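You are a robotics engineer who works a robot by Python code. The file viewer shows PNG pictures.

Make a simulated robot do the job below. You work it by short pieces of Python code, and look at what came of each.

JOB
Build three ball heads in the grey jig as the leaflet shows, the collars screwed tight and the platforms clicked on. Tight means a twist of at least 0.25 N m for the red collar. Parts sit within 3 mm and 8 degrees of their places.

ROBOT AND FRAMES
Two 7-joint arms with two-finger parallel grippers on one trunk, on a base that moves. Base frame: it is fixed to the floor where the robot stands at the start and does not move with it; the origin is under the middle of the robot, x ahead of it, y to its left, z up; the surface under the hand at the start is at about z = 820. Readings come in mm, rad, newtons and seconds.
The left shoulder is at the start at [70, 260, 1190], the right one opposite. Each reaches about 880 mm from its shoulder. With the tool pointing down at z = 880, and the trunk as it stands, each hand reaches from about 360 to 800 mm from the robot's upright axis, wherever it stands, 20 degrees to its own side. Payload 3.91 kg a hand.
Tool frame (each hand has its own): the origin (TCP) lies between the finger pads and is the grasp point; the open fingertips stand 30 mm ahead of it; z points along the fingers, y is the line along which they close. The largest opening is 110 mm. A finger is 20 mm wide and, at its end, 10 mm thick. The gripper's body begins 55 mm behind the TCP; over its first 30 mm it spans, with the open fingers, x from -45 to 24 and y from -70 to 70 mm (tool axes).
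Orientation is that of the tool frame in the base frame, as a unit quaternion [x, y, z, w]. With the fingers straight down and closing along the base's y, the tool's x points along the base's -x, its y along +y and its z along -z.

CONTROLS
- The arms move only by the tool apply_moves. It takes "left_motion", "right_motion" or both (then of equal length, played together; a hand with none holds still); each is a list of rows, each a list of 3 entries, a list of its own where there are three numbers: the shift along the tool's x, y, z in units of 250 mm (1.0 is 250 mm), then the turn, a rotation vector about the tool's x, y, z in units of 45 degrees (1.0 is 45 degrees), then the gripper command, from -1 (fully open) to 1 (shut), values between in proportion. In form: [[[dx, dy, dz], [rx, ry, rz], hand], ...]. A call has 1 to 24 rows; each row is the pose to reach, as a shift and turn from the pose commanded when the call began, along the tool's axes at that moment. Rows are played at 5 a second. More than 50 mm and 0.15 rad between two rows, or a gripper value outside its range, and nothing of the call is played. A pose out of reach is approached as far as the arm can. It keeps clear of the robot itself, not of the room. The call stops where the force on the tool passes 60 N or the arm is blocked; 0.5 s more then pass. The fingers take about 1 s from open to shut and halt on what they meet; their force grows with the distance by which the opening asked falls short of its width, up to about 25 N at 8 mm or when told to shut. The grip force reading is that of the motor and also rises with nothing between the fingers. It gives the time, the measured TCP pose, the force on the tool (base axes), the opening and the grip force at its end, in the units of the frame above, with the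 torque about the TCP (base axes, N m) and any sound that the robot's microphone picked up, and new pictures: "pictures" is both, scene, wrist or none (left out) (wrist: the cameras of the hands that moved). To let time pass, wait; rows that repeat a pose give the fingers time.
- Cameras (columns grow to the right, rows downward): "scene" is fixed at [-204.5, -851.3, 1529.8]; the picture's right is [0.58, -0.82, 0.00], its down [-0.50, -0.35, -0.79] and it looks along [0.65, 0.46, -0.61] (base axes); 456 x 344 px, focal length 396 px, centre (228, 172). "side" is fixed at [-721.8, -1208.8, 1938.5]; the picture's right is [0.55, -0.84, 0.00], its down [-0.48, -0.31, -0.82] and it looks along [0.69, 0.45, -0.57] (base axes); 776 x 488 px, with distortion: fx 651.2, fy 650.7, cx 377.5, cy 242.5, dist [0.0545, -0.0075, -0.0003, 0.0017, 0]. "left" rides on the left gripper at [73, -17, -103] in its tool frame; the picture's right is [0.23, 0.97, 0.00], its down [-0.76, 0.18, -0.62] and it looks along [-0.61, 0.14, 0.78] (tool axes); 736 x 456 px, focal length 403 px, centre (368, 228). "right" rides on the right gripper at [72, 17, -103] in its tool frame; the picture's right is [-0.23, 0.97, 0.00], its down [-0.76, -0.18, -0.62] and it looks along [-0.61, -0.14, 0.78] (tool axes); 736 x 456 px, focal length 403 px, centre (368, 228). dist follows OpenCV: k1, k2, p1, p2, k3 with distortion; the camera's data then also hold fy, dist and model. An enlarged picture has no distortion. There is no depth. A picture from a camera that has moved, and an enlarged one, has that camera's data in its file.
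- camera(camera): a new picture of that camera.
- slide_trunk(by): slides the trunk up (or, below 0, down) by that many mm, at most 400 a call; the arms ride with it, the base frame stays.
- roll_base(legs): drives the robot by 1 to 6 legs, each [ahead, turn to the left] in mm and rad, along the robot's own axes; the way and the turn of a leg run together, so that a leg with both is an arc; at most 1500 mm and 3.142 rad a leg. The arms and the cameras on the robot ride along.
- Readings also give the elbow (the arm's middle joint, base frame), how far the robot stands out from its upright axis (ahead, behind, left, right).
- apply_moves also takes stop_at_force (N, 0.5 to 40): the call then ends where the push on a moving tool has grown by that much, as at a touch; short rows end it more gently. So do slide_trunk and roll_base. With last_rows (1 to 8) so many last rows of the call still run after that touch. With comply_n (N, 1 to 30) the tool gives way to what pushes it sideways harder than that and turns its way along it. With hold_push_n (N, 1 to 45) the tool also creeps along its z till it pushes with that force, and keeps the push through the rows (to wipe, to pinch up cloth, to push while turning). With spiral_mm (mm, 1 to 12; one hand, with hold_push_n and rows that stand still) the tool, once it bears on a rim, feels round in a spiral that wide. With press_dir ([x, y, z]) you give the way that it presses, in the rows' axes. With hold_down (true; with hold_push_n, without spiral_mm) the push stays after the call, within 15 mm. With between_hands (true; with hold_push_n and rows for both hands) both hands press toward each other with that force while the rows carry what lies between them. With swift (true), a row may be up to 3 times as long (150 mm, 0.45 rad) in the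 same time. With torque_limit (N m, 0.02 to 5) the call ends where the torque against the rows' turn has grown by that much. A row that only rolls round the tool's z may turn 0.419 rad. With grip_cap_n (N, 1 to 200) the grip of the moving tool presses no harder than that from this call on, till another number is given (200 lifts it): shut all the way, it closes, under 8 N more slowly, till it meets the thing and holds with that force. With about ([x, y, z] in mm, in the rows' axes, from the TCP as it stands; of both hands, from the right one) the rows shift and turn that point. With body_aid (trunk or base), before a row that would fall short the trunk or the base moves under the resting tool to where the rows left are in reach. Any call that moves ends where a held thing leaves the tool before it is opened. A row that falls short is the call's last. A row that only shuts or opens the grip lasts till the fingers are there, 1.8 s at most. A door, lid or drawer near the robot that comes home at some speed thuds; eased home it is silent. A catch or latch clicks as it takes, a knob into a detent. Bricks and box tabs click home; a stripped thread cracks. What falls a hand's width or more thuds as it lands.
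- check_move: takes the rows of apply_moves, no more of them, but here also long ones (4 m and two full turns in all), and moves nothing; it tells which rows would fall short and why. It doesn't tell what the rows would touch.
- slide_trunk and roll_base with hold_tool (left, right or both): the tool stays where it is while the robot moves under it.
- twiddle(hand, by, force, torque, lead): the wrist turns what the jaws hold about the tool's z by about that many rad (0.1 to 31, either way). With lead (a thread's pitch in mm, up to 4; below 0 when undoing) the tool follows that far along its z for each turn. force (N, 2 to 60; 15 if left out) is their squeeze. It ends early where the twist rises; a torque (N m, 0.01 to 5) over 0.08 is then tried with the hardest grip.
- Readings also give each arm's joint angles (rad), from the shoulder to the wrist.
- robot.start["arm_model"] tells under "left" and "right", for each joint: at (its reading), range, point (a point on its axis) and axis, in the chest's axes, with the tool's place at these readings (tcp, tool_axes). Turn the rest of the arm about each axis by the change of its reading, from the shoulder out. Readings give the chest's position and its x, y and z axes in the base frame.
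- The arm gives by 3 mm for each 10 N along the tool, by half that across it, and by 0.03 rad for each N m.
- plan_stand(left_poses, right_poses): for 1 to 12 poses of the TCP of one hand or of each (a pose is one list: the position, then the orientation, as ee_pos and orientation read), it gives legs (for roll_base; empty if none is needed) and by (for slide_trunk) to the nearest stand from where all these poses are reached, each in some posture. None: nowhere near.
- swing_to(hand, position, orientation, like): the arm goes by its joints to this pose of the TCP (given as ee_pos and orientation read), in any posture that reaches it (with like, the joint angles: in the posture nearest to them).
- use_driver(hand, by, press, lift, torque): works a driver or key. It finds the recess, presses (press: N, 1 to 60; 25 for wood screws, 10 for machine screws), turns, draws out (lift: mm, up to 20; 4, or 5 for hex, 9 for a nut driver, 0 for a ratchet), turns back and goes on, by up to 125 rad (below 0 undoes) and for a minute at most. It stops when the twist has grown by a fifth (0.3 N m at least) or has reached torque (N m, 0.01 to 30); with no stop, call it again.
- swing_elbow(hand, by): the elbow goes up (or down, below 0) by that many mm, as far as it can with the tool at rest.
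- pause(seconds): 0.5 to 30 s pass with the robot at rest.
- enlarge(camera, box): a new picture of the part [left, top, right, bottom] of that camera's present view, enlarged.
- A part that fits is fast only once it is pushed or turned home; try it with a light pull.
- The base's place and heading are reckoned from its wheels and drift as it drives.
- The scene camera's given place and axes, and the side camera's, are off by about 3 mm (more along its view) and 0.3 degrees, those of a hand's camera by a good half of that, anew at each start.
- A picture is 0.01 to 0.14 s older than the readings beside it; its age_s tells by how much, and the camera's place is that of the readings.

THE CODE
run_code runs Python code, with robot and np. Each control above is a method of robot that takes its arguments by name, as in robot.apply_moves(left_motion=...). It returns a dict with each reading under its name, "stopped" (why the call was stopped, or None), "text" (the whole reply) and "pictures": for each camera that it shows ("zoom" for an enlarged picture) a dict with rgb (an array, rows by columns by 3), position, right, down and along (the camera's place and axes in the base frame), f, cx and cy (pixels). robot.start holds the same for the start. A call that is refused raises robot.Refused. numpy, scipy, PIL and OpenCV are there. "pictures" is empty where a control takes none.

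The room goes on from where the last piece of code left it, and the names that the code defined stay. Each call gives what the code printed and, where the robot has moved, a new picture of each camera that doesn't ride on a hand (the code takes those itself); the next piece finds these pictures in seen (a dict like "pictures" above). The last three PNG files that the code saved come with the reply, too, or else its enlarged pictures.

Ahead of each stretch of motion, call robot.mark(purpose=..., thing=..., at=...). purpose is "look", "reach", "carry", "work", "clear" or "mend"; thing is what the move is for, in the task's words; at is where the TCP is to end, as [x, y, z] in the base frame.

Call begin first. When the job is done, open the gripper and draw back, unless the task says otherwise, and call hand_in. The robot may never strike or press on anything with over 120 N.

Request:
begin()

```text
The code runs in /workdir/runs/start0.
time_s: 0.0
left_ee_pos: [316.9, -5.8, 1086.1]
left_orientation: [-0.002, 1.0, 0.0, 0.0]
left_wrist_force: [0.6, 0.0, 0.0]
left_torque: [0.01, -0.02, -0.01]
left_opening: 110.0
left_grasp_force: 0.1
left_joint angles: [2.197, -0.01, -1.583, 2.18, -1.164, 0.49, -2.421]
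left_elbow: [374.6, 224.2, 1411.9]
right_ee_pos: [431.7, -461.8, 1159.9]
right_orientation: [0.0, 1.0, 0.001, -0.001]
right_wrist_force: [0.6, 0.0, -0.6]
right_torque: [-0.01, 0.0, 0.0]
right_opening: 110.1
right_grasp_force: 0.1
right_joint angles: [-0.3, 2.417, 0.309, 1.88, -1.159, 0.714, 2.304]
right_elbow: [183.1, -505.7, 1456.6]
trunk travel left (down, up): [-700.0, 240.0]
robot x, y, heading: [-0.1, 2.9, 0.003]
stands out: [486.0, 284.0, 323.0, 586.0]
chest position: [0.1, 0.9, 1189.0]
chest axes: [[1.0, 0.0, -0.0001], [0.0, 1.0, 0.0002], [0.0001, -0.0002, 1.0]]
at 0 s; pictures: scene, side
```

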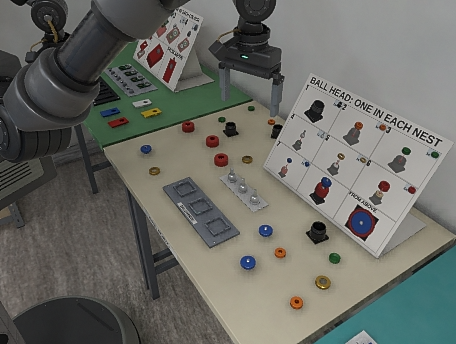

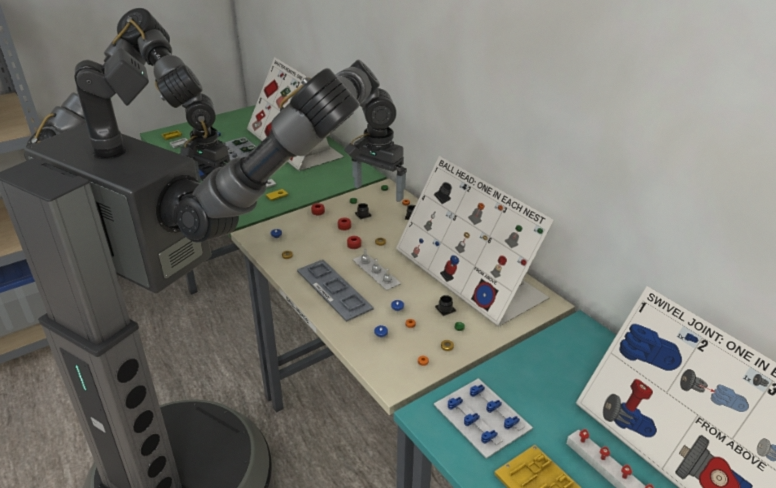

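```python
from PIL import Image
import cv2
def save(p,name):
    Image.fromarray(p['rgb'].astype(np.uint8)).save(name)
r=robot.enlarge(camera='scene',box=[260,65,456,265])
print(r.keys()); 
z=r['pictures']['zoom']; print({k:(v if k!='rgb' else v.shape) for k,v in z.items()})
save(z,'z1.png')
r=robot.enlarge(camera='side',box=[390,150,560,330])
z=r['pictures']['zoom'];save(z,'z2.png');print({k:(v if k!='rgb' else v.shape) for k,v in z.items()})
print(robot.start.keys())
print(robot.start['arm_model'])
```

```text
dict_keys(['stopped', 'text', '1.72 times; it has an f, cx and cy of its own', 'pictures'])
{'position': array([-204.5, -851.3, 1529.8]), 'right': array([ 0.5767, -0.817 ,  0.    ]), 'down': array([-0.4989, -0.3522, -0.7919]), 'along': array([ 0.6469,  0.4566, -0.6107]), 'f': 681.5, 'cx': 63.8, 'cy': 184.0, 'age_s': 0.044, 'rgb': (344, 456, 3)}
{'position': array([ -721.8, -1208.8,  1938.5]), 'right': array([ 0.5462, -0.8377,  0.    ]), 'down': array([-0.478 , -0.3117, -0.8212]), 'along': array([ 0.6879,  0.4486, -0.5706]), 'f': 1764.0, 'cx': 125.2, 'cy': 250.3, 'age_s': 0.051, 'rgb': (487, 776, 3)}
dict_keys(['stopped', 'text', 'time_s', 'left_ee_pos', 'left_orientation', 'left_wrist_force', 'left_torque', 'left_opening', 'left_grasp_force', 'left_joint angles', 'left_elbow', 'right_ee_pos', 'right_orientation', 'right_wrist_force', 'right_torque', 'right_opening', 'right_grasp_force', 'right_joint angles', 'right_elbow', 'trunk travel left (down, up)', 'robot x, y, heading', 'stands out', 'chest position', 'chest axes', 'pictures', 'arm_model'])
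{'left': {'at': [2.19719, -0.011, -1.58249, 2.17957, -1.16466, 0.49114, -2.42147], 'range': [[-1.15192, 2.96706], [-0.40143, 2.56563], [-2.56563, 2.56563], [0.03491, 2.51327], [-1.46608, 1.46608], [-2.00713, 2.00713], [-3.00197, 3.00197]], 'point': [[69.8, 188.0, 0.0], [69.8, 260.4, 0.0], [161.8, 259.2, 66.6], [376.3, 225.3, 221.4], [289.0, 18.4, 155.2], [316.5, -5.7, 86.9], [316.5, -5.8, 31.9]], 'axis': [[0.0, -1.0, 0.0002], [-0.5864, 0.0002, 0.8101], [-0.81, 0.0109, -0.5863], [0.5864, 0.0116, -0.8099], [-0.6633, 0.5807, -0.4719], [0.6587, 0.7524, 0.0], [-0.0003, 0.0003, 1.0]], 'slides': [False, False, False, False, False, False, False], 'tcp': [316.6, -5.8, -103.1], 'tool_axes': [[-1.0, -0.0009, -0.0003], [-0.0009, 1.0, -0.0003], [0.0003, -0.0003, -1.0]]}, 'right': {'at': [-0.29985, 2.41711, 0.30857, 1.87902, -1.15907, 0.71419, 2.30314], 'range': [[-1.15192, 2.96706], [-0.40143, 2.56563], [-2.56563, 2.56563], [0.03491, 2.51327], [-1.46608, 1.46608], [-2.00713, 2.00713], [-3.00197, 3.00197]], 'point': [[69.8, -187.5, 0.1], [69.8, -259.9, 0.1], [94.9, -335.1, 81.4], [183.6, -503.6, 268.2], [398.1, -424.1, 218.4], [432.1, -461.8, 159.8], [432.1, -461.8, 104.8]], 'axis': [[0.0, -1.0, 0.0002], [-0.9554, 0.0001, 0.2952], [0.2211, -0.6626, 0.7156], [-0.1037, 0.7136, 0.6928], [0.5048, -0.5624, 0.6549], [0.7438, 0.6684, 0.0006], [0.0003, 0.0005, -1.0]], 'slides': [False, False, False, False, False, False, False], 'tcp': [432.1, -461.7, -30.2], 'tool_axes': [[-1.0, 0.0004, -0.0003], [0.0004, 1.0, 0.0005], [0.0003, 0.0005, -1.0]]}}
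at 0 s; pictures: z1.png, z2.png
```

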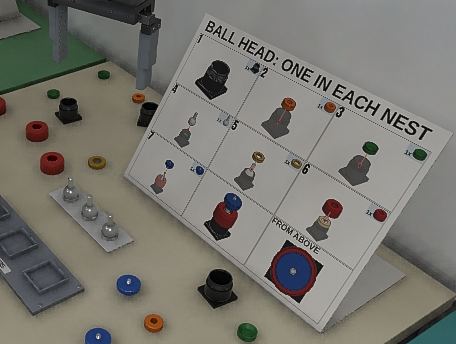

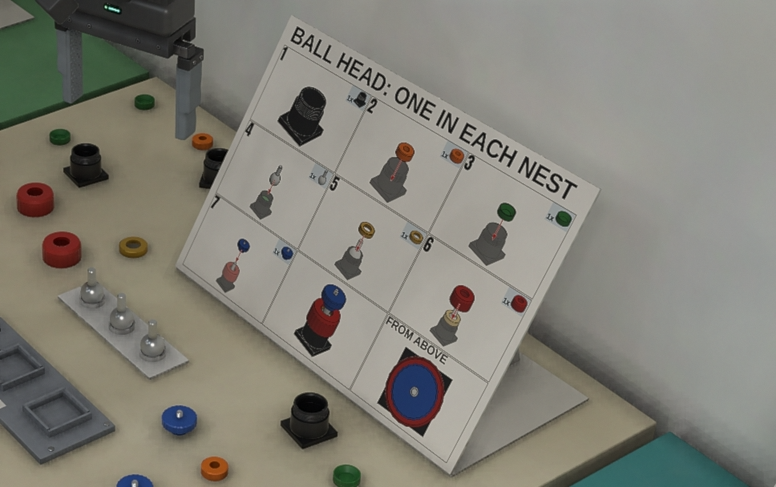

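```python
def zoom(cam,box,name=None):
    z=robot.enlarge(camera=cam,box=box)['pictures']['zoom']
    if name: save(z,name)
    return z
zoom('side',[420,160,530,230],'z1.png')
zoom('side',[405,195,515,265],'z2.png')
zoom('side',[400,235,525,315],'z3.png')
```

```text
at 0 s; pictures: z1.png, z2.png, z3.png
```

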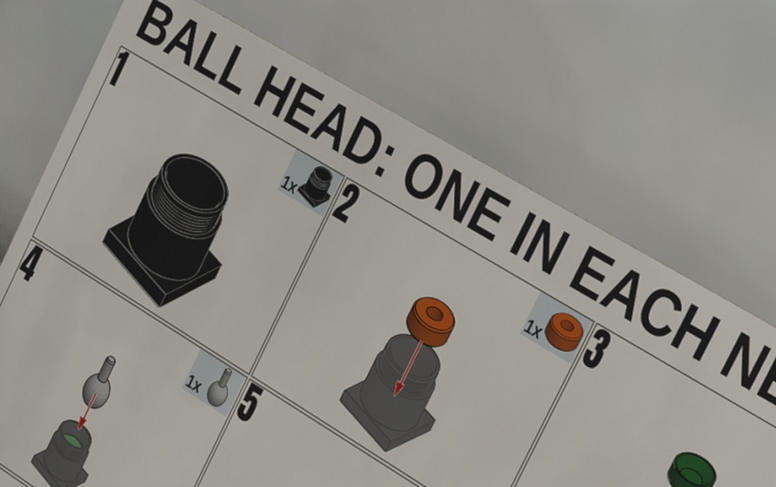

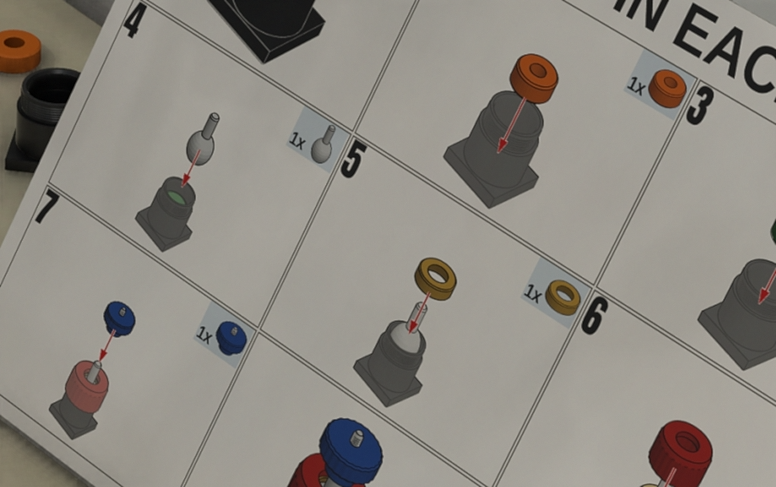

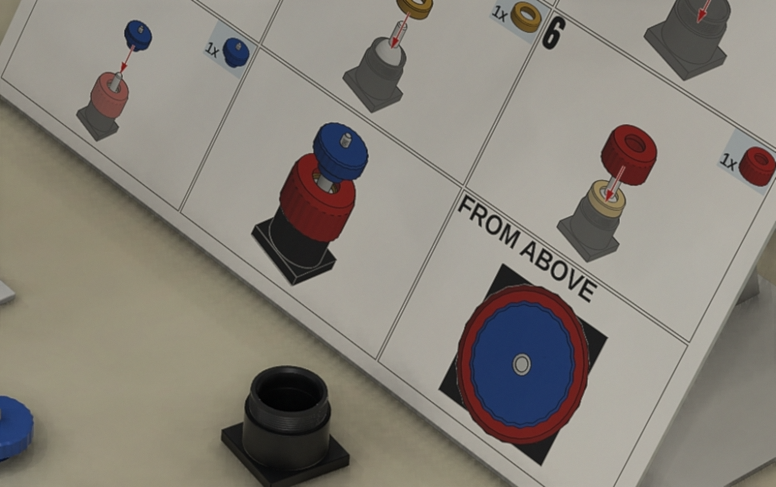

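```python
zoom('side',[260,175,420,275],'z1.png')
zoom('side',[290,245,420,327],'z2.png')
zoom('side',[355,285,485,375],'z3.png')
```

```text
at 0 s; pictures: z1.png, z2.png, z3.png
```

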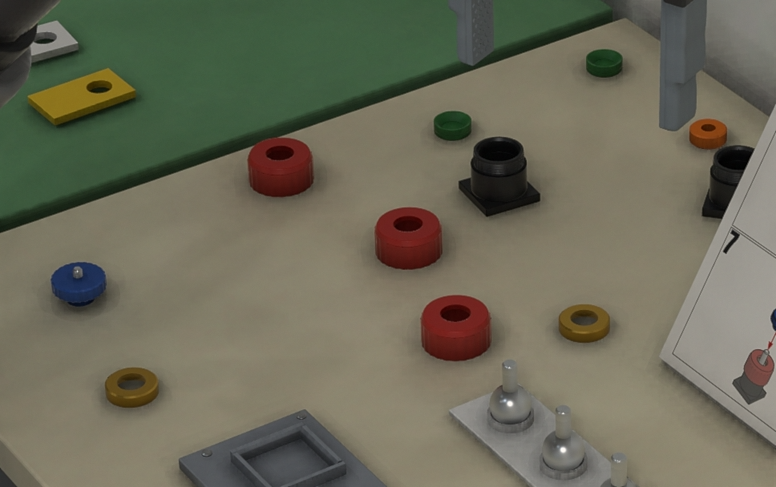

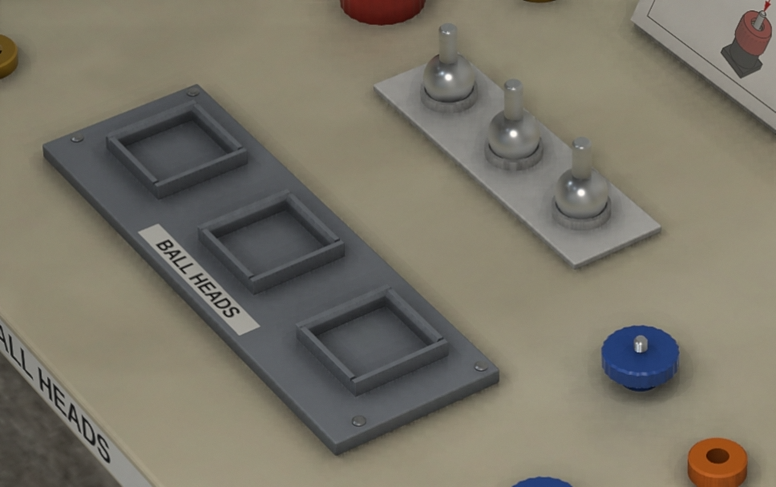

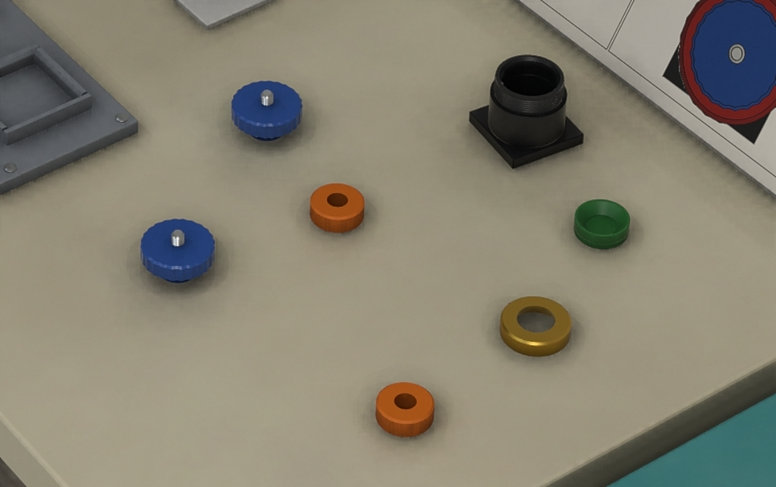

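```python
def cam(c,name=None):
    p=robot.camera(camera=c)['pictures'][c]
    if name: save(p,name)
    return p
L0=cam('left','l.png');R0=cam('right','r.png')
print({k:(v if k!='rgb' else v.shape) for k,v in L0.items()})
print({k:(v if k!='rgb' else v.shape) for k,v in R0.items()})
print({k:(v if k!='rgb' else v.shape) for k,v in robot.start['pictures']['side'].items()})
```

```text
{'position': array([ 245.7,  -23.1, 1189.5]), 'right': array([-2.279e-01,  9.736e-01,  5.000e-04]), 'down': array([0.7617, 0.178 , 0.623 ]), 'along': array([ 0.6065,  0.1425, -0.7822]), 'f': 403.1, 'cx': 368.0, 'cy': 228.0, 'age_s': 0.035, 'rgb': (456, 736, 3)}
{'position': array([ 360.1, -446.9, 1262.2]), 'right': array([0.2255, 0.9743, 0.0011]), 'down': array([ 0.7613, -0.1769,  0.6238]), 'along': array([ 0.6079, -0.1398, -0.7816]), 'f': 403.1, 'cx': 368.0, 'cy': 228.0, 'age_s': 0.054, 'rgb': (456, 736, 3)}
{'position': array([ -721.8, -1208.8,  1938.5]), 'right': array([ 0.5462, -0.8377,  0.    ]), 'down': array([-0.478 , -0.3117, -0.8212]), 'along': array([ 0.6879,  0.4486, -0.5706]), 'f': 651.2, 'cx': 377.5, 'cy': 242.5, 'fy': 650.7, 'dist': array([ 0.0545, -0.0075, -0.0003,  0.0017,  0.    ]), 'model': 'radial', 'age_s': 0.051, 'rgb': (488, 776, 3)}
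at 0 s; pictures: l.png, r.png
```

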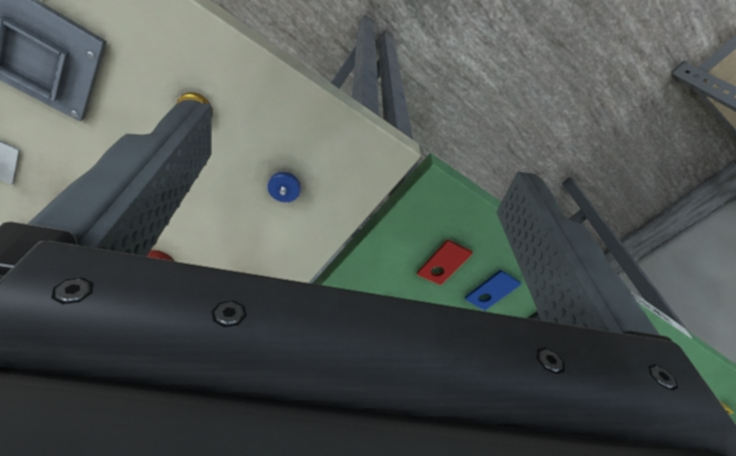

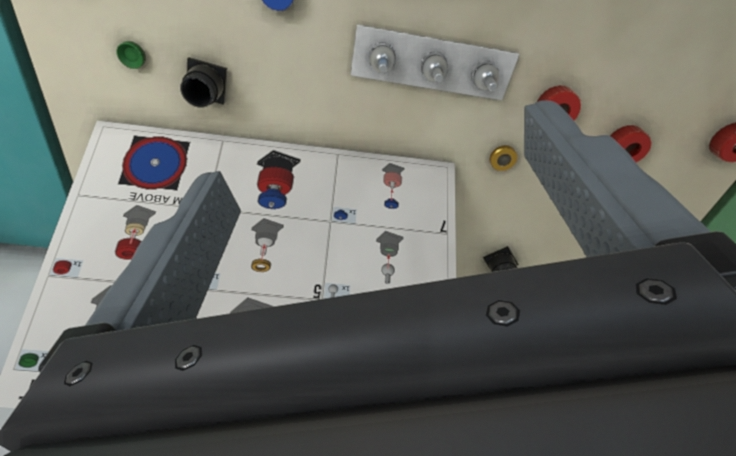

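```python
from scipy.spatial.transform import Rotation as Rot
np.set_printoptions(precision=2,suppress=True,linewidth=150)
def ray(p,u,v):
    if 'dist' in p and p['dist'] is not None:
        K=np.array([[p['f'],0,p['cx']],[0,p.get('fy',p['f']),p['cy']],[0,0,1.]])
        x,y=cv2.undistortPoints(np.array([[[u,v]]],float),K,np.array(p['dist'],float))[0,0]
    else:
        x=(u-p['cx'])/p['f'];y=(v-p['cy'])/p['f']
    d=np.array(p['along'])+x*np.array(p['right'])+y*np.array(p['down'])
    return np.array(p['position'],float),d/np.linalg.norm(d)
def onz(p,u,v,z):
    o,d=ray(p,u,v);return o+d*(z-o[2])/d[2]
def proj(p,X):
    X=np.atleast_2d(X)-p['position']
    M=np.array([p['right'],p['down'],p['along']]).T
    c=np.linalg.solve(M,X.T).T
    x=c[:,0]/c[:,2];y=c[:,1]/c[:,2]
    if 'dist' in p and p['dist'] is not None:
        k1,k2,p1,p2,k3=p['dist'];r2=x*x+y*y;s=1+k1*r2+k2*r2**2+k3*r2**3
        x,y=x*s+2*p1*x*y+p2*(r2+2*x*x),y*s+p1*(r2+2*y*y)+2*p2*x*y
    return np.squeeze(np.c_[p['cx']+p['f']*x,p['cy']+p.get('fy',p['f'])*y])
def tri(obs):
    A=np.zeros((3,3));b=np.zeros(3);rs=[]
    for p,u,v in obs:
        o,d=ray(p,u,v);M=np.eye(3)-np.outer(d,d);A+=M;b+=M@o;rs.append((o,M))
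    X=np.linalg.solve(A,b)
    return X,[round(np.linalg.norm(M@(X-o)),2) for o,M in rs]
S0=robot.start['pictures']['scene'];D0=robot.start['pictures']['side']
pts={'B1':((230,128),(363,209)),'B3':((318,231),(445,302)),'O1':((272,122),(406,202)),'O2':((280,252),(410,323)),'O3':((296,302),(423,360)),
'G1':((222,119),(353,201)),'G2':((251,108),(385,188)),'G3':((335,258),(459,326)),'Y1':((154,171),(287,254)),'Y2':((247,159),(380,241)),'Y3':((323,282),(447,345)),
'R1':((188,126),(318,208)),'R2':((212,140),(344,223)),'R3':((221,159),(354,241)),'P1':((146,149),(276,233)),'P2':((265,230),(397,304)),'P3':((248,262),(380,330))}
for k,(a,b) in pts.items():
    print(k,tri([(S0,*a),(D0,*b)]),onz(S0,*a,830),onz(D0,*b,830))
print('P1',tri([(S0,146,149),(D0,276,233),(L0,284,187)]))
print('G3',tri([(S0,335,258),(D0,459,326),(R0,130,54)]))
print('Y2',tri([(S0,247,159),(D0,380,241),(R0,503,158)]))
zoom('scene',[130,95,290,215],'z1.png')
zoom('scene',[155,160,275,250],'z2.png')
zoom('scene',[225,205,365,315],'z3.png')
```

```text
B1 (array([ 772.85, -173.69,  808.12]), [np.float64(3.29), np.float64(3.29)]) [ 739.56 -193.22  830.  ] [ 747.61 -194.78  830.  ]
B3 (array([ 447.99, -650.24,  857.57]), [np.float64(2.63), np.float64(2.63)]) [ 471.27 -641.38  830.  ] [ 481.44 -636.27  830.  ]
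O1 (array([ 906.15, -262.12,  797.37]), [np.float64(0.64), np.float64(0.64)]) [ 855.83 -289.12  830.  ] [ 860.4  -288.41  830.  ]
O2 (array([ 369.08, -595.45,  820.04]), [np.float64(0.85), np.float64(0.85)]) [ 360.22 -598.61  830.  ] [ 360.23 -601.29  830.  ]
O3 (array([ 269.81, -689.25,  822.91]), [np.float64(1.75), np.float64(1.75)]) [ 263.5  -689.87  830.  ] [ 265.19 -693.44  830.  ]
G1 (array([ 692.81, -194.79,  887.6 ]), [np.float64(0.4), np.float64(0.4)]) [ 772.77 -135.81  830.  ] [ 770.84 -139.33  830.  ]
G2 (array([ 937.43, -154.85,  804.82]), [np.float64(2.77), np.float64(2.77)]) [ 898.54 -175.73  830.  ] [ 899.9  -181.57  830.  ]
G3 (array([ 420.67, -708.18,  826.36]), [np.float64(0.86), np.float64(0.86)]) [ 416.4  -708.67  830.  ] [ 418.04 -709.96  830.  ]
Y1 (array([ 396.6 , -172.45,  853.56]), [np.float64(0.78), np.float64(0.78)]) [ 416.83 -149.91  830.  ] [ 421.68 -148.87  830.  ]
Y2 (array([ 650.35, -321.8 ,  807.87]), [np.float64(1.36), np.float64(1.36)]) [ 622.41 -337.89  830.  ] [ 625.26 -339.28  830.  ]
Y3 (array([ 348.21, -712.78,  821.34]), [np.float64(1.03), np.float64(1.03)]) [ 340.36 -714.03  830.  ] [ 341.1  -716.95  830.  ]
R1 (array([ 619.17, -113.2 ,  870.98]), [np.float64(1.57), np.float64(1.57)]) [667.76 -68.92 830.  ] [673.26 -69.65 830.  ]
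R2 (array([ 523.47, -283.26,  930.11]), [np.float64(0.16), np.float64(0.16)]) [ 645.27 -188.24  830.  ] [ 646.84 -191.57  830.  ]
R3 (array([ 464.47, -357.9 ,  930.69]), [np.float64(0.88), np.float64(0.88)]) [ 577.12 -273.73  830.  ] [ 582.75 -274.08  830.  ]
P1 (array([470.35, -67.77, 845.68]), [np.float64(0.58), np.float64(0.58)]) [485.11 -50.62 830.  ] [488.21 -50.66 830.  ]
P2 (array([ 391.72, -540.96,  841.64]), [np.float64(1.86), np.float64(1.86)]) [ 400.05 -534.69  830.  ] [ 405.36 -534.81  830.  ]
P3 (array([ 282.44, -561.14,  845.68]), [np.float64(0.04), np.float64(0.04)]) [ 293.57 -554.46  830.  ] [ 296.88 -551.88  830.  ]
P1 (array([483.83, -55.21, 834.79]), [np.float64(2.58), np.float64(0.57), np.float64(3.12)])
G3 (array([ 419.42, -709.16,  828.44]), [np.float64(1.56), np.float64(0.21), np.float64(1.36)])
Y2 (array([ 625.77, -339.14,  829.56]), [np.float64(2.98), np.float64(0.18), np.float64(3.11)])
at 0 s; pictures: z1.png, z2.png, z3.png
```

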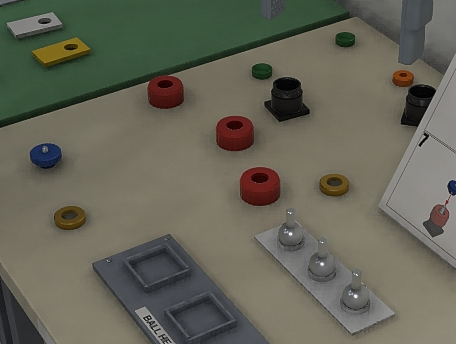

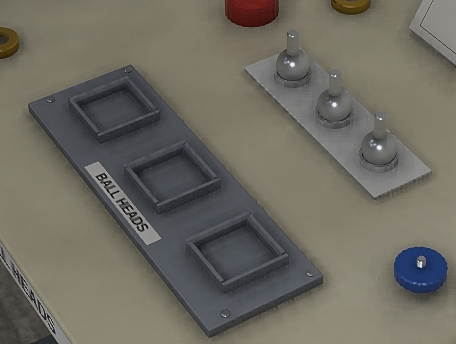

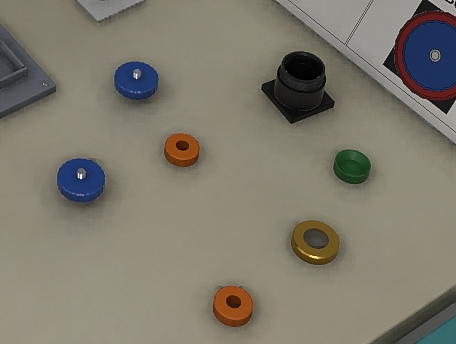

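```python
def rectify(p,z,x0,x1,y0,y1,s):
    # image: up = +x, left = +y ; s px/mm
    H=int((x1-x0)*s);W=int((y1-y0)*s)
    ii,jj=np.mgrid[0:H,0:W]
    X=np.c_[(x1-ii.ravel()/s),(y1-jj.ravel()/s),np.full(ii.size,z)]
    uv=proj(p,X).astype(np.float32)
    return cv2.remap(p['rgb'].astype(np.uint8),uv[:,0].reshape(H,W),uv[:,1].reshape(H,W),cv2.INTER_CUBIC)
T=zoom('side',[220,165,590,420])
im=rectify(T,820,0,1100,-1000,200,0.9).copy()
for x in range(0,1101,100):
    cv2.line(im,(0,int((1100-x)*.9)),(im.shape[1],int((1100-x)*.9)),(255,255,255),1);cv2.putText(im,str(x),(2,int((1100-x)*.9)-2),0,0.45,(255,255,0),1)
for y in range(-1000,201,100):
    cv2.line(im,(int((200-y)*.9),0),(int((200-y)*.9),im.shape[0]),(255,255,255),1);cv2.putText(im,str(y),(int((200-y)*.9)+2,14),0,0.45,(255,255,0),1)
Image.fromarray(im).save('map.png')
zoom('side',[60,330,400,488],'z2.png')
zoom('right',[60,0,560,200],'z3.png')
```

```text
at 0 s; pictures: map.png, z2.png, z3.png
```

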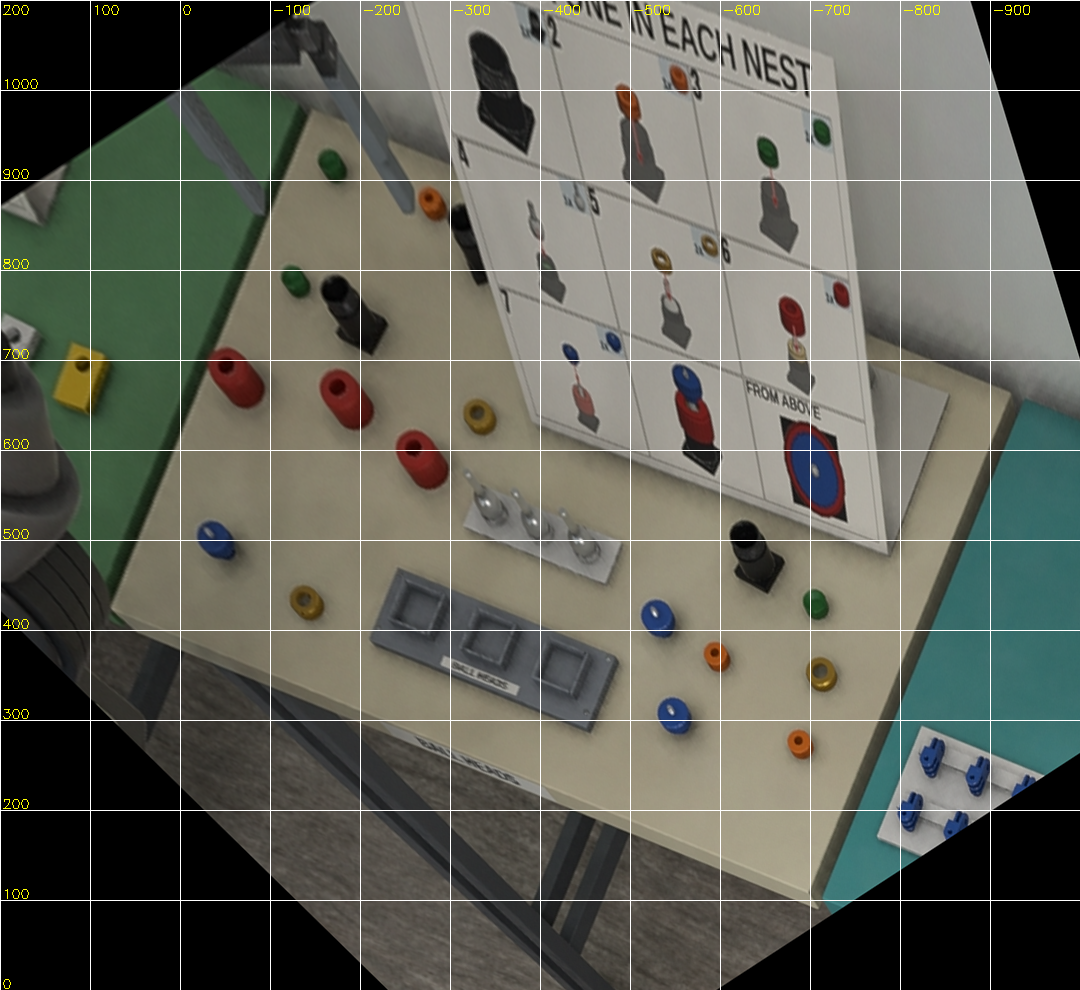

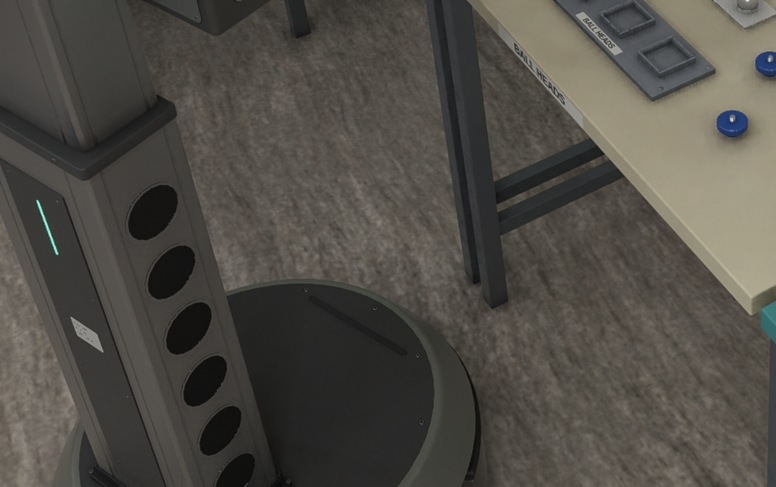

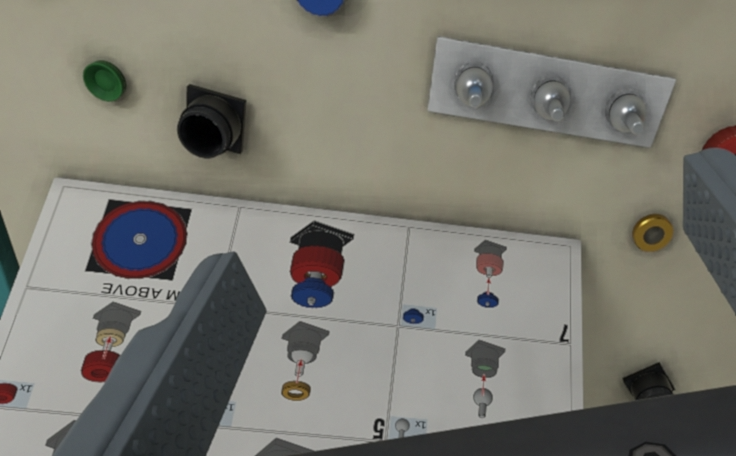

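```python
def zoomat(camname,base,X,half,name=None):
    u,v=proj(base,np.array(X,float))
    H,W=base['rgb'].shape[:2]
    hw=half*W/H
    box=[u-hw,v-half,u+hw,v+half]
    box=[max(0,box[0]),max(0,box[1]),min(W,box[2]),min(H,box[3])]
    return zoom(camname,[int(round(b)) for b in box],name)
def crop(p,X,rad,scale):
    u,v=proj(p,np.array(X,float)); d=np.dot(np.array(X)-p['position'],p['along']); r=rad*p['f']/d
    n=int(2*rad*scale); k=n/(2*r)
    M=np.array([[k,0,-k*(u-r)],[0,k,-k*(v-r)]])
    q=dict(p);q['rgb']=cv2.warpAffine(p['rgb'].astype(np.uint8),M,(n,n),flags=cv2.INTER_CUBIC)
    q['f']=p['f']*k;q['cx']=k*(p['cx']-(u-r));q['cy']=k*(p['cy']-(v-r))
    return q
rough={'B1':(738,-198,840),'B2':(795,-345,840),'B3':(468,-643,840),'O1':(860,-289,826),'O2':(361,-600,826),'O3':(265,-691,826),'G1':(774,-135,825),'G2':(902,-176,825),'G3':(419,-709,825),
'Y1':(421,-147,825),'Y2':(627,-337,825),'Y3':(342,-715,825),'R1':(668,-70,833),'R2':(645,-190,833),'R3':(580,-274,833),'P1':(485,-52,832),'P2':(400,-535,832),'P3':(295,-553,832),
'S1':(522,-350,845),'S2':(502,-402,845),'S3':(480,-455,845),'N1':(414,-272,828),'N2':(382,-350,828),'N3':(352,-428,828)}
ZS={};ZD={};ZR={}
for k,X in rough.items():
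    ZS[k]=zoomat('scene',S0,X,28); ZD[k]=zoomat('side',D0,X,40)
for k in ['B3','G3','S1','S2','S3','Y2','R3','R2','R1']:
    ZR[k]=zoomat('right',R0,rough[k],38)
ZL={k:zoomat('left',L0,rough[k],38) for k in ['P1','N1','Y1']}
def sheet(ims,cols,name):
    ims=list(ims)
    while len(ims)%cols: ims.append(np.zeros_like(ims[0]))
    Image.fromarray(np.vstack([np.hstack(ims[i:i+cols]) for i in range(0,len(ims),cols)])).save(name)
ks=['B3','O2','G3','S2','Y3','R3','P3','N3']
sheet([crop(ZS[k],rough[k],40,5)['rgb'] for k in ks],4,'z1.png')
sheet([crop(ZD[k],rough[k],40,5)['rgb'] for k in ks],4,'z2.png')
sheet([crop(ZR[k],rough[k],40,5)['rgb'] for k in ['B3','G3','S2','Y2','R3','R1']]+[crop(ZL[k],rough[k],40,5)['rgb'] for k in ['P1','N1']],4,'z3.png')
```

```text
at 0 s; pictures: z1.png, z2.png, z3.png
```

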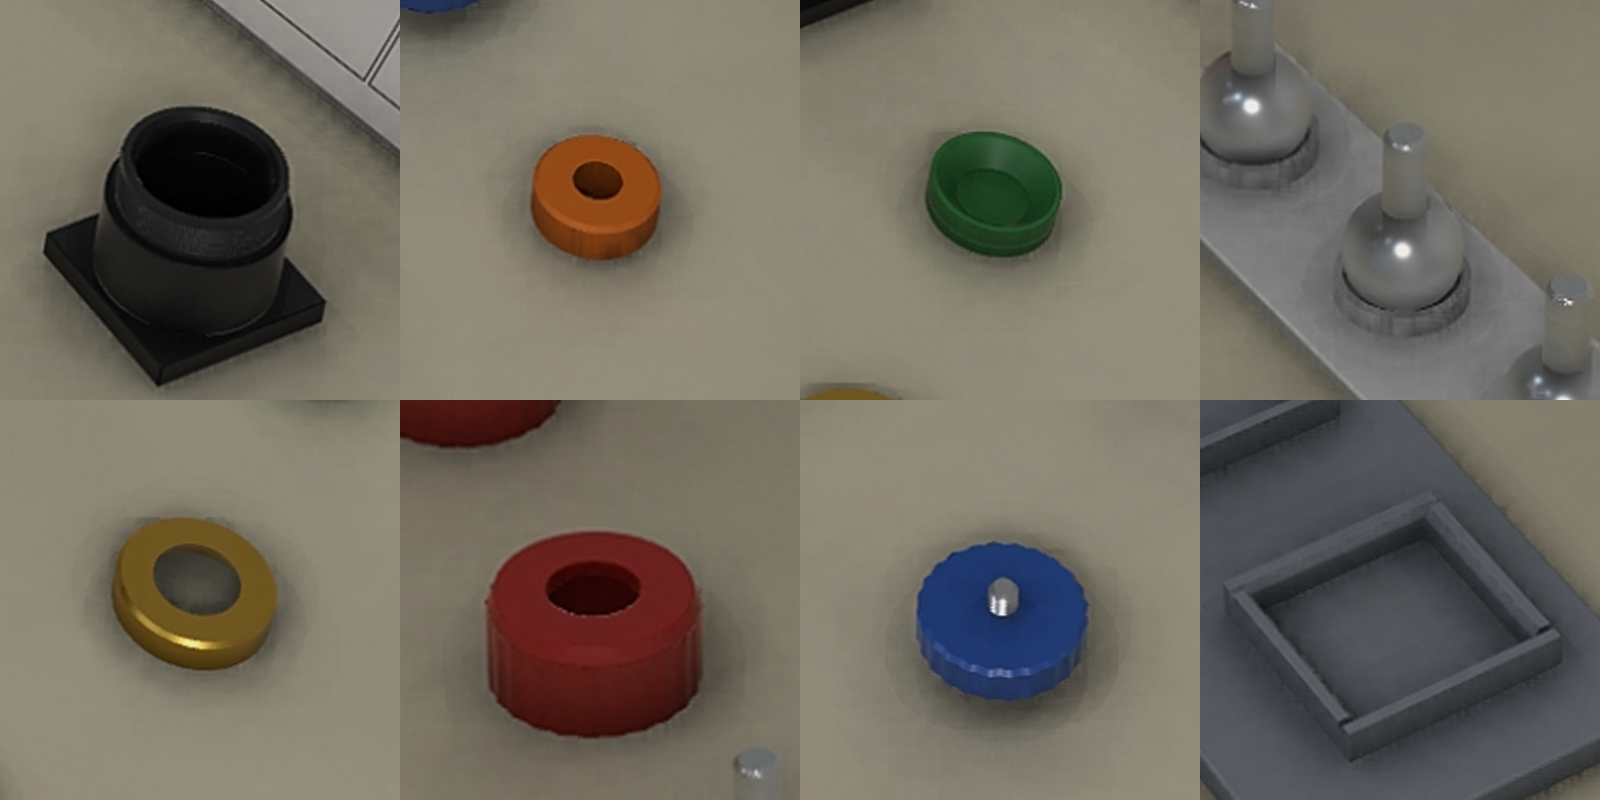

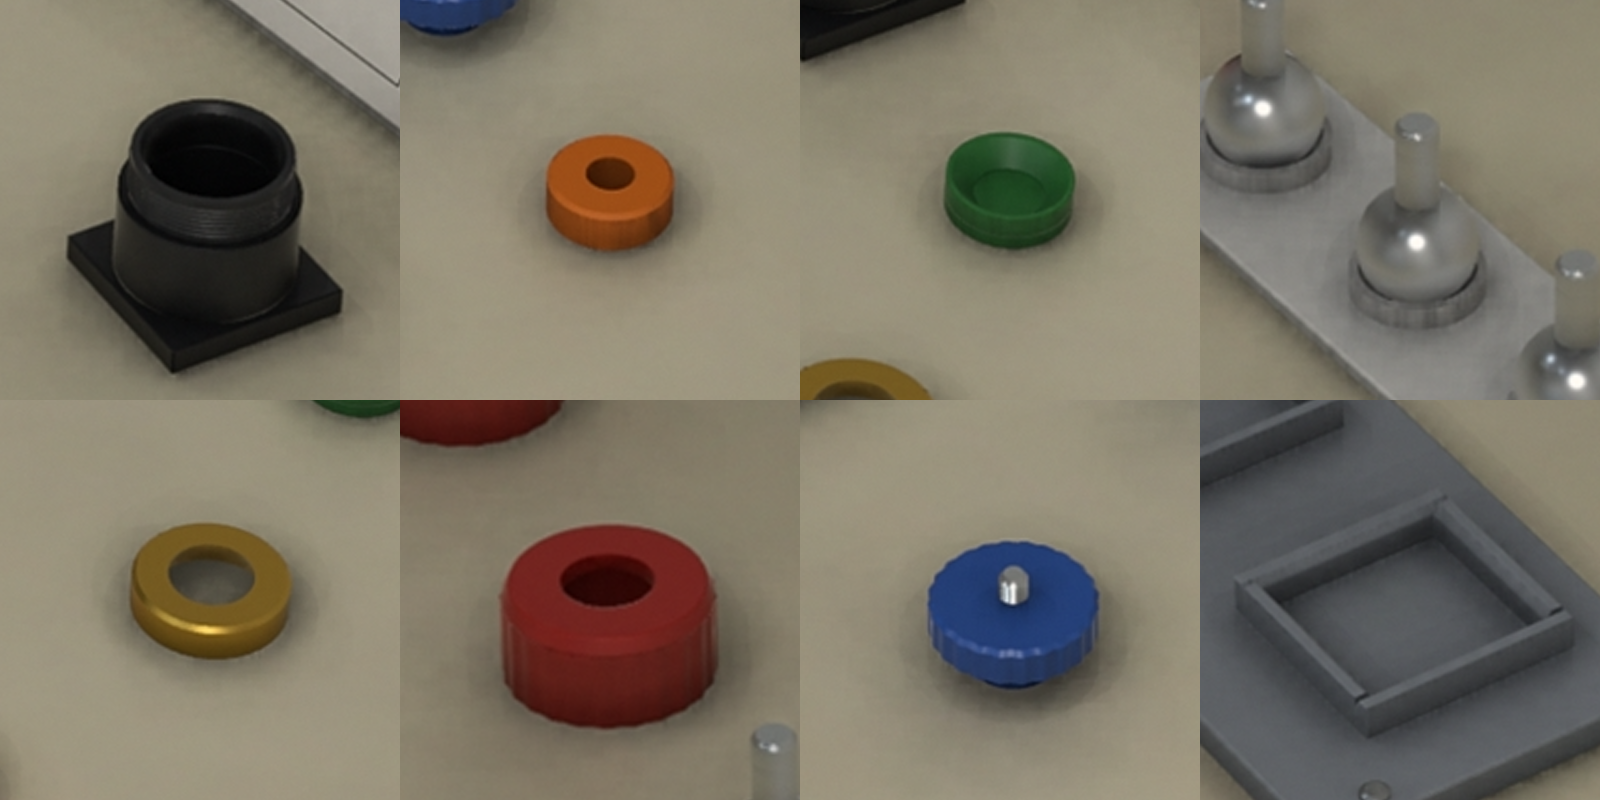

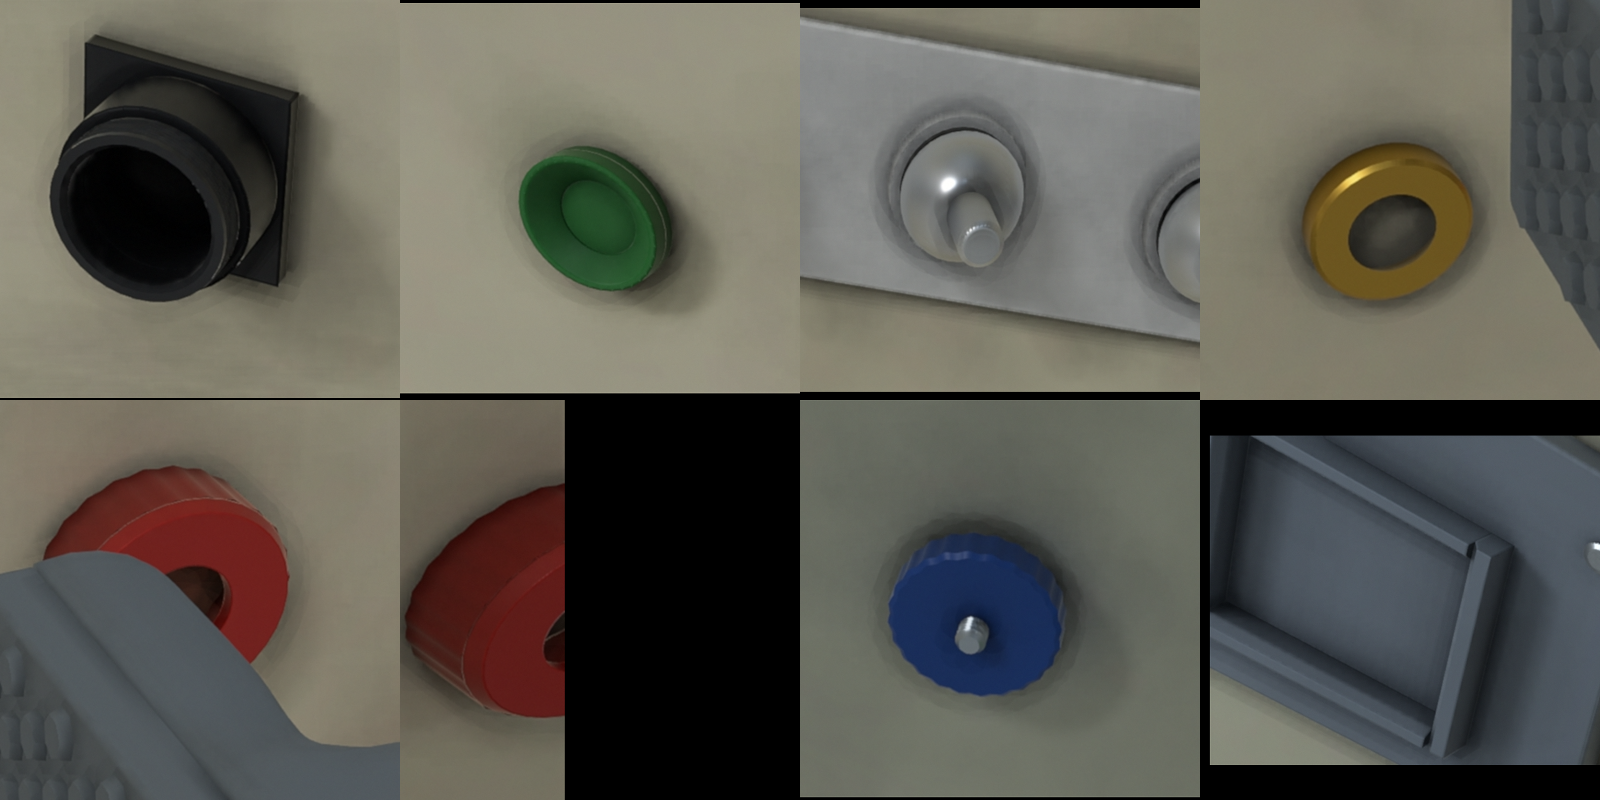

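```python
from scipy.optimize import least_squares
from scipy import ndimage as ndi
ANG=np.linspace(0,2*np.pi,180,endpoint=False)
def circ(c,r,z,n=None):
    a=ANG if n is None else np.linspace(0,2*np.pi,n,endpoint=False)
    return np.c_[c[0]+r*np.cos(a),c[1]+r*np.sin(a),np.full(len(a),z)]
def score(rgb,kind):
    f=rgb.astype(float)+4; R,G,B=f[...,0],f[...,1],f[...,2]; s=R+G+B
    if kind=='O': return (R-B)/s-0.27
    if kind=='Y': return (R+G-2*B)/s-0.40
    if kind=='G': return (2*G-R-B)/s-0.25
    if kind=='R': return (R-G)/s-0.2
    if kind=='P': return (B-R)/s-0.16
def contour(p,kind,X):
    sc=score(cv2.GaussianBlur(p['rgb'].astype(np.float32),(0,0),0.8),kind)
    m=ndi.binary_opening(sc>0,iterations=2);lab,n=ndi.label(m)
    u,v=proj(p,np.array(X,float))
    best=None
    for i in range(1,n+1):
        yy,xx=np.nonzero(lab==i)
        if len(xx)<150: continue
        d=np.hypot(xx.mean()-u,yy.mean()-v)
        if best is None or d<best[0]: best=(d,i)
    m=ndi.binary_fill_holes(lab==best[1])
    c=max(cv2.findContours(m.astype(np.uint8),cv2.RETR_EXTERNAL,cv2.CHAIN_APPROX_NONE)[0],key=len)[:,0,:].astype(float)
    return c
DIRS=np.c_[np.cos(np.linspace(0,2*np.pi,48,endpoint=False)),np.sin(np.linspace(0,2*np.pi,48,endpoint=False))]
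def supp(c): return (c@DIRS.T).max(0)
def lathe(c,z0,prof): return np.vstack([circ(c,r,z0+h) for r,h in prof])
def mmpp(p,X): return np.dot(np.array(X)-p['position'],p['along'])/p['f']
def fitdim(k,views,prof_fn,x0,z0=820):
    cs=[supp(contour(p,k[0],rough[k]))+0.5 for p in views]
    out=[]
    for p,s in zip(views,cs):
        f=lambda x:(supp(proj(p,lathe(x[:2],z0,prof_fn(x[2:]))))-s)*mmpp(p,rough[k])
        r=least_squares(f,list(rough[k][:2])+list(x0))
        out.append((r.x,np.std(r.fun)))
    return out
cyl=lambda x:[(x[0]-0.6,0),(x[0],0.6),(x[0],x[1]-0.6),(x[0]-0.6,x[1])]
for k in ['O1','O2','O3','G1','G2','G3','Y1','Y2','Y3','R1','R2','R3']:
    vs=[ZS[k],ZD[k]]+([ZR[k]] if k in('G3','Y2') else [])
    pf=cyl if k[0]!='R' else (lambda x:[(x[0],0),(x[0],x[1]-2),(x[0]-2,x[1])])
    print(k,[(a,round(b,2)) for a,b in fitdim(k,vs,pf,(13,10) if k[0]!='R' else (21,24))])
```

```text
O1 [(array([ 861.5 , -283.55,   12.52,    9.44]), np.float64(0.1)), (array([ 865.79, -285.17,   12.5 ,    9.66]), np.float64(0.11))]
O2 [(array([ 362.31, -598.35,   12.64,    9.32]), np.float64(0.09)), (array([ 365.33, -599.63,   12.61,    9.41]), np.float64(0.08))]
O3 [(array([ 265.97, -690.39,   12.66,    9.36]), np.float64(0.09)), (array([ 268.44, -691.94,   12.66,    9.32]), np.float64(0.1))]
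G1 [(array([ 776.52, -132.56,   12.15,    9.38]), np.float64(0.17)), (array([ 780.64, -133.54,   12.21,    9.26]), np.float64(0.21))]
G2 [(array([ 904.  , -172.89,   12.27,    9.14]), np.float64(0.15)), (array([ 908.47, -174.23,   12.21,    9.26]), np.float64(0.2))]
G3 [(array([ 420.12, -706.99,   12.52,    9.49]), np.float64(0.18)), (array([ 422.96, -708.94,   12.42,    9.56]), np.float64(0.19)), (array([ 422.51, -714.37,   12.74,    5.7 ]), np.float64(0.26))]
Y1 [(array([ 422.32, -145.67,   15.33,    8.5 ]), np.float64(0.14)), (array([ 425.58, -145.68,   15.39,    8.2 ]), np.float64(0.12))]
Y2 [(array([ 627.23, -335.83,   15.35,    8.4 ]), np.float64(0.09)), (array([ 631.12, -336.91,   15.4 ,    8.31]), np.float64(0.11)), (array([ 631.87, -339.66,   15.62,    8.58]), np.float64(0.19))]
Y3 [(array([ 343.4 , -712.97,   15.5 ,    8.53]), np.float64(0.15)), (array([ 346.39, -714.93,   15.6 ,    8.11]), np.float64(0.1))]
R1 [(array([662.75, -73.68,  20.55,  22.34]), np.float64(0.17)), (array([666.54, -74.27,  20.5 ,  22.37]), np.float64(0.21))]
R2 [(array([ 639.02, -194.53,   20.69,   22.13]), np.float64(0.18)), (array([ 642.67, -195.29,   20.57,   22.19]), np.float64(0.17))]
R3 [(array([ 572.75, -277.67,   20.51,   22.57]), np.float64(0.15)), (array([ 576.44, -278.42,   20.61,   22.25]), np.float64(0.16))]
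at 0 s; pictures: none, as the robot has not moved
```

```python
AM=robot.start['arm_model']
def fk(h,q,full=False):
    m=AM[h];R=np.eye(3);t=np.zeros(3);P=[];A=[]
    for i in range(7):
        p=np.array(m['point'][i]);a=np.array(m['axis'][i]);a=a/np.linalg.norm(a)
        P.append(R@p+t);A.append(R@a)
        Ri=Rot.from_rotvec(a*(q[i]-m['at'][i])).as_matrix()
        t=R@(p-Ri@p)+t;R=R@Ri
    x=R@np.array(m['tcp'])+t;Rt=R@np.array(m['tool_axes']).T
    return (x,Rt,np.array(P),np.array(A)) if full else (x,Rt)
def Rdown(yaw): return Rot.from_euler('z',yaw).as_matrix()@np.diag([-1.,1,-1])
def ik(h,x,R,q0,it=60,null=0.15):
    rg=np.array(AM[h]['range']);q=np.array(q0,float);mid=rg.mean(1);hw=(rg[:,1]-rg[:,0])/2
    for i in range(it):
        p,Rt,P,A=fk(h,q,True)
        e=np.r_[(x-p)/300,Rot.from_matrix(R@Rt.T).as_rotvec()]
        J=np.vstack([(np.cross(A,p-P)/300).T,A.T])
        Ji=J.T@np.linalg.inv(J@J.T+1e-4*np.eye(6))
        g=-((q-mid)/hw)**5*null*(i<it-8)
        dq=Ji@e+(np.eye(7)-Ji@J)@g
        dq*=min(1,0.3/np.abs(dq).max()) if np.abs(dq).max()>0 else 1
        q=np.clip(q+dq,rg[:,0],rg[:,1])
    p,Rt,P,A=fk(h,q,True)
    return q,np.linalg.norm(x-p),np.min(np.minimum(q-rg[:,0],rg[:,1]-q)),P[3]
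for h in AM:
    P=np.array(AM[h]['point']);print(h,np.linalg.norm(P[3]-P[1]),np.linalg.norm(P[5]-P[3]),np.linalg.norm(P[5]-AM[h]['tcp']))
# corners of table, jig, leaflet
zj=zoom('side',[290,245,400,325],'z1.png')
zoom('side',[330,120,600,340],'z2.png')
for nm,(u,v) in {'FL':(232,233),'FR':(388,408),'BR':(575,306),'BL':(389,179),'leafL':(396,249),'leafR':(499,325),'prop':(549,296)}.items():
    X=onz(D0,u,v,820);print(nm,X)
```

```text
left 379.7265068440706 273.9110987163536 190.00005263157166
right 379.76010848955684 274.317425622216 190.00002631578766
FL [425.46  72.61 820.  ]
FR [ 104.67 -697.2   820.  ]
BR [ 664.68 -923.19  820.  ]
BL [ 975.04 -150.25  820.  ]
leafL [ 628.28 -393.9   820.  ]
leafR [ 487.3  -788.37  820.  ]
prop [ 666.85 -851.65  820.  ]
at 0 s; pictures: z1.png, z2.png
```

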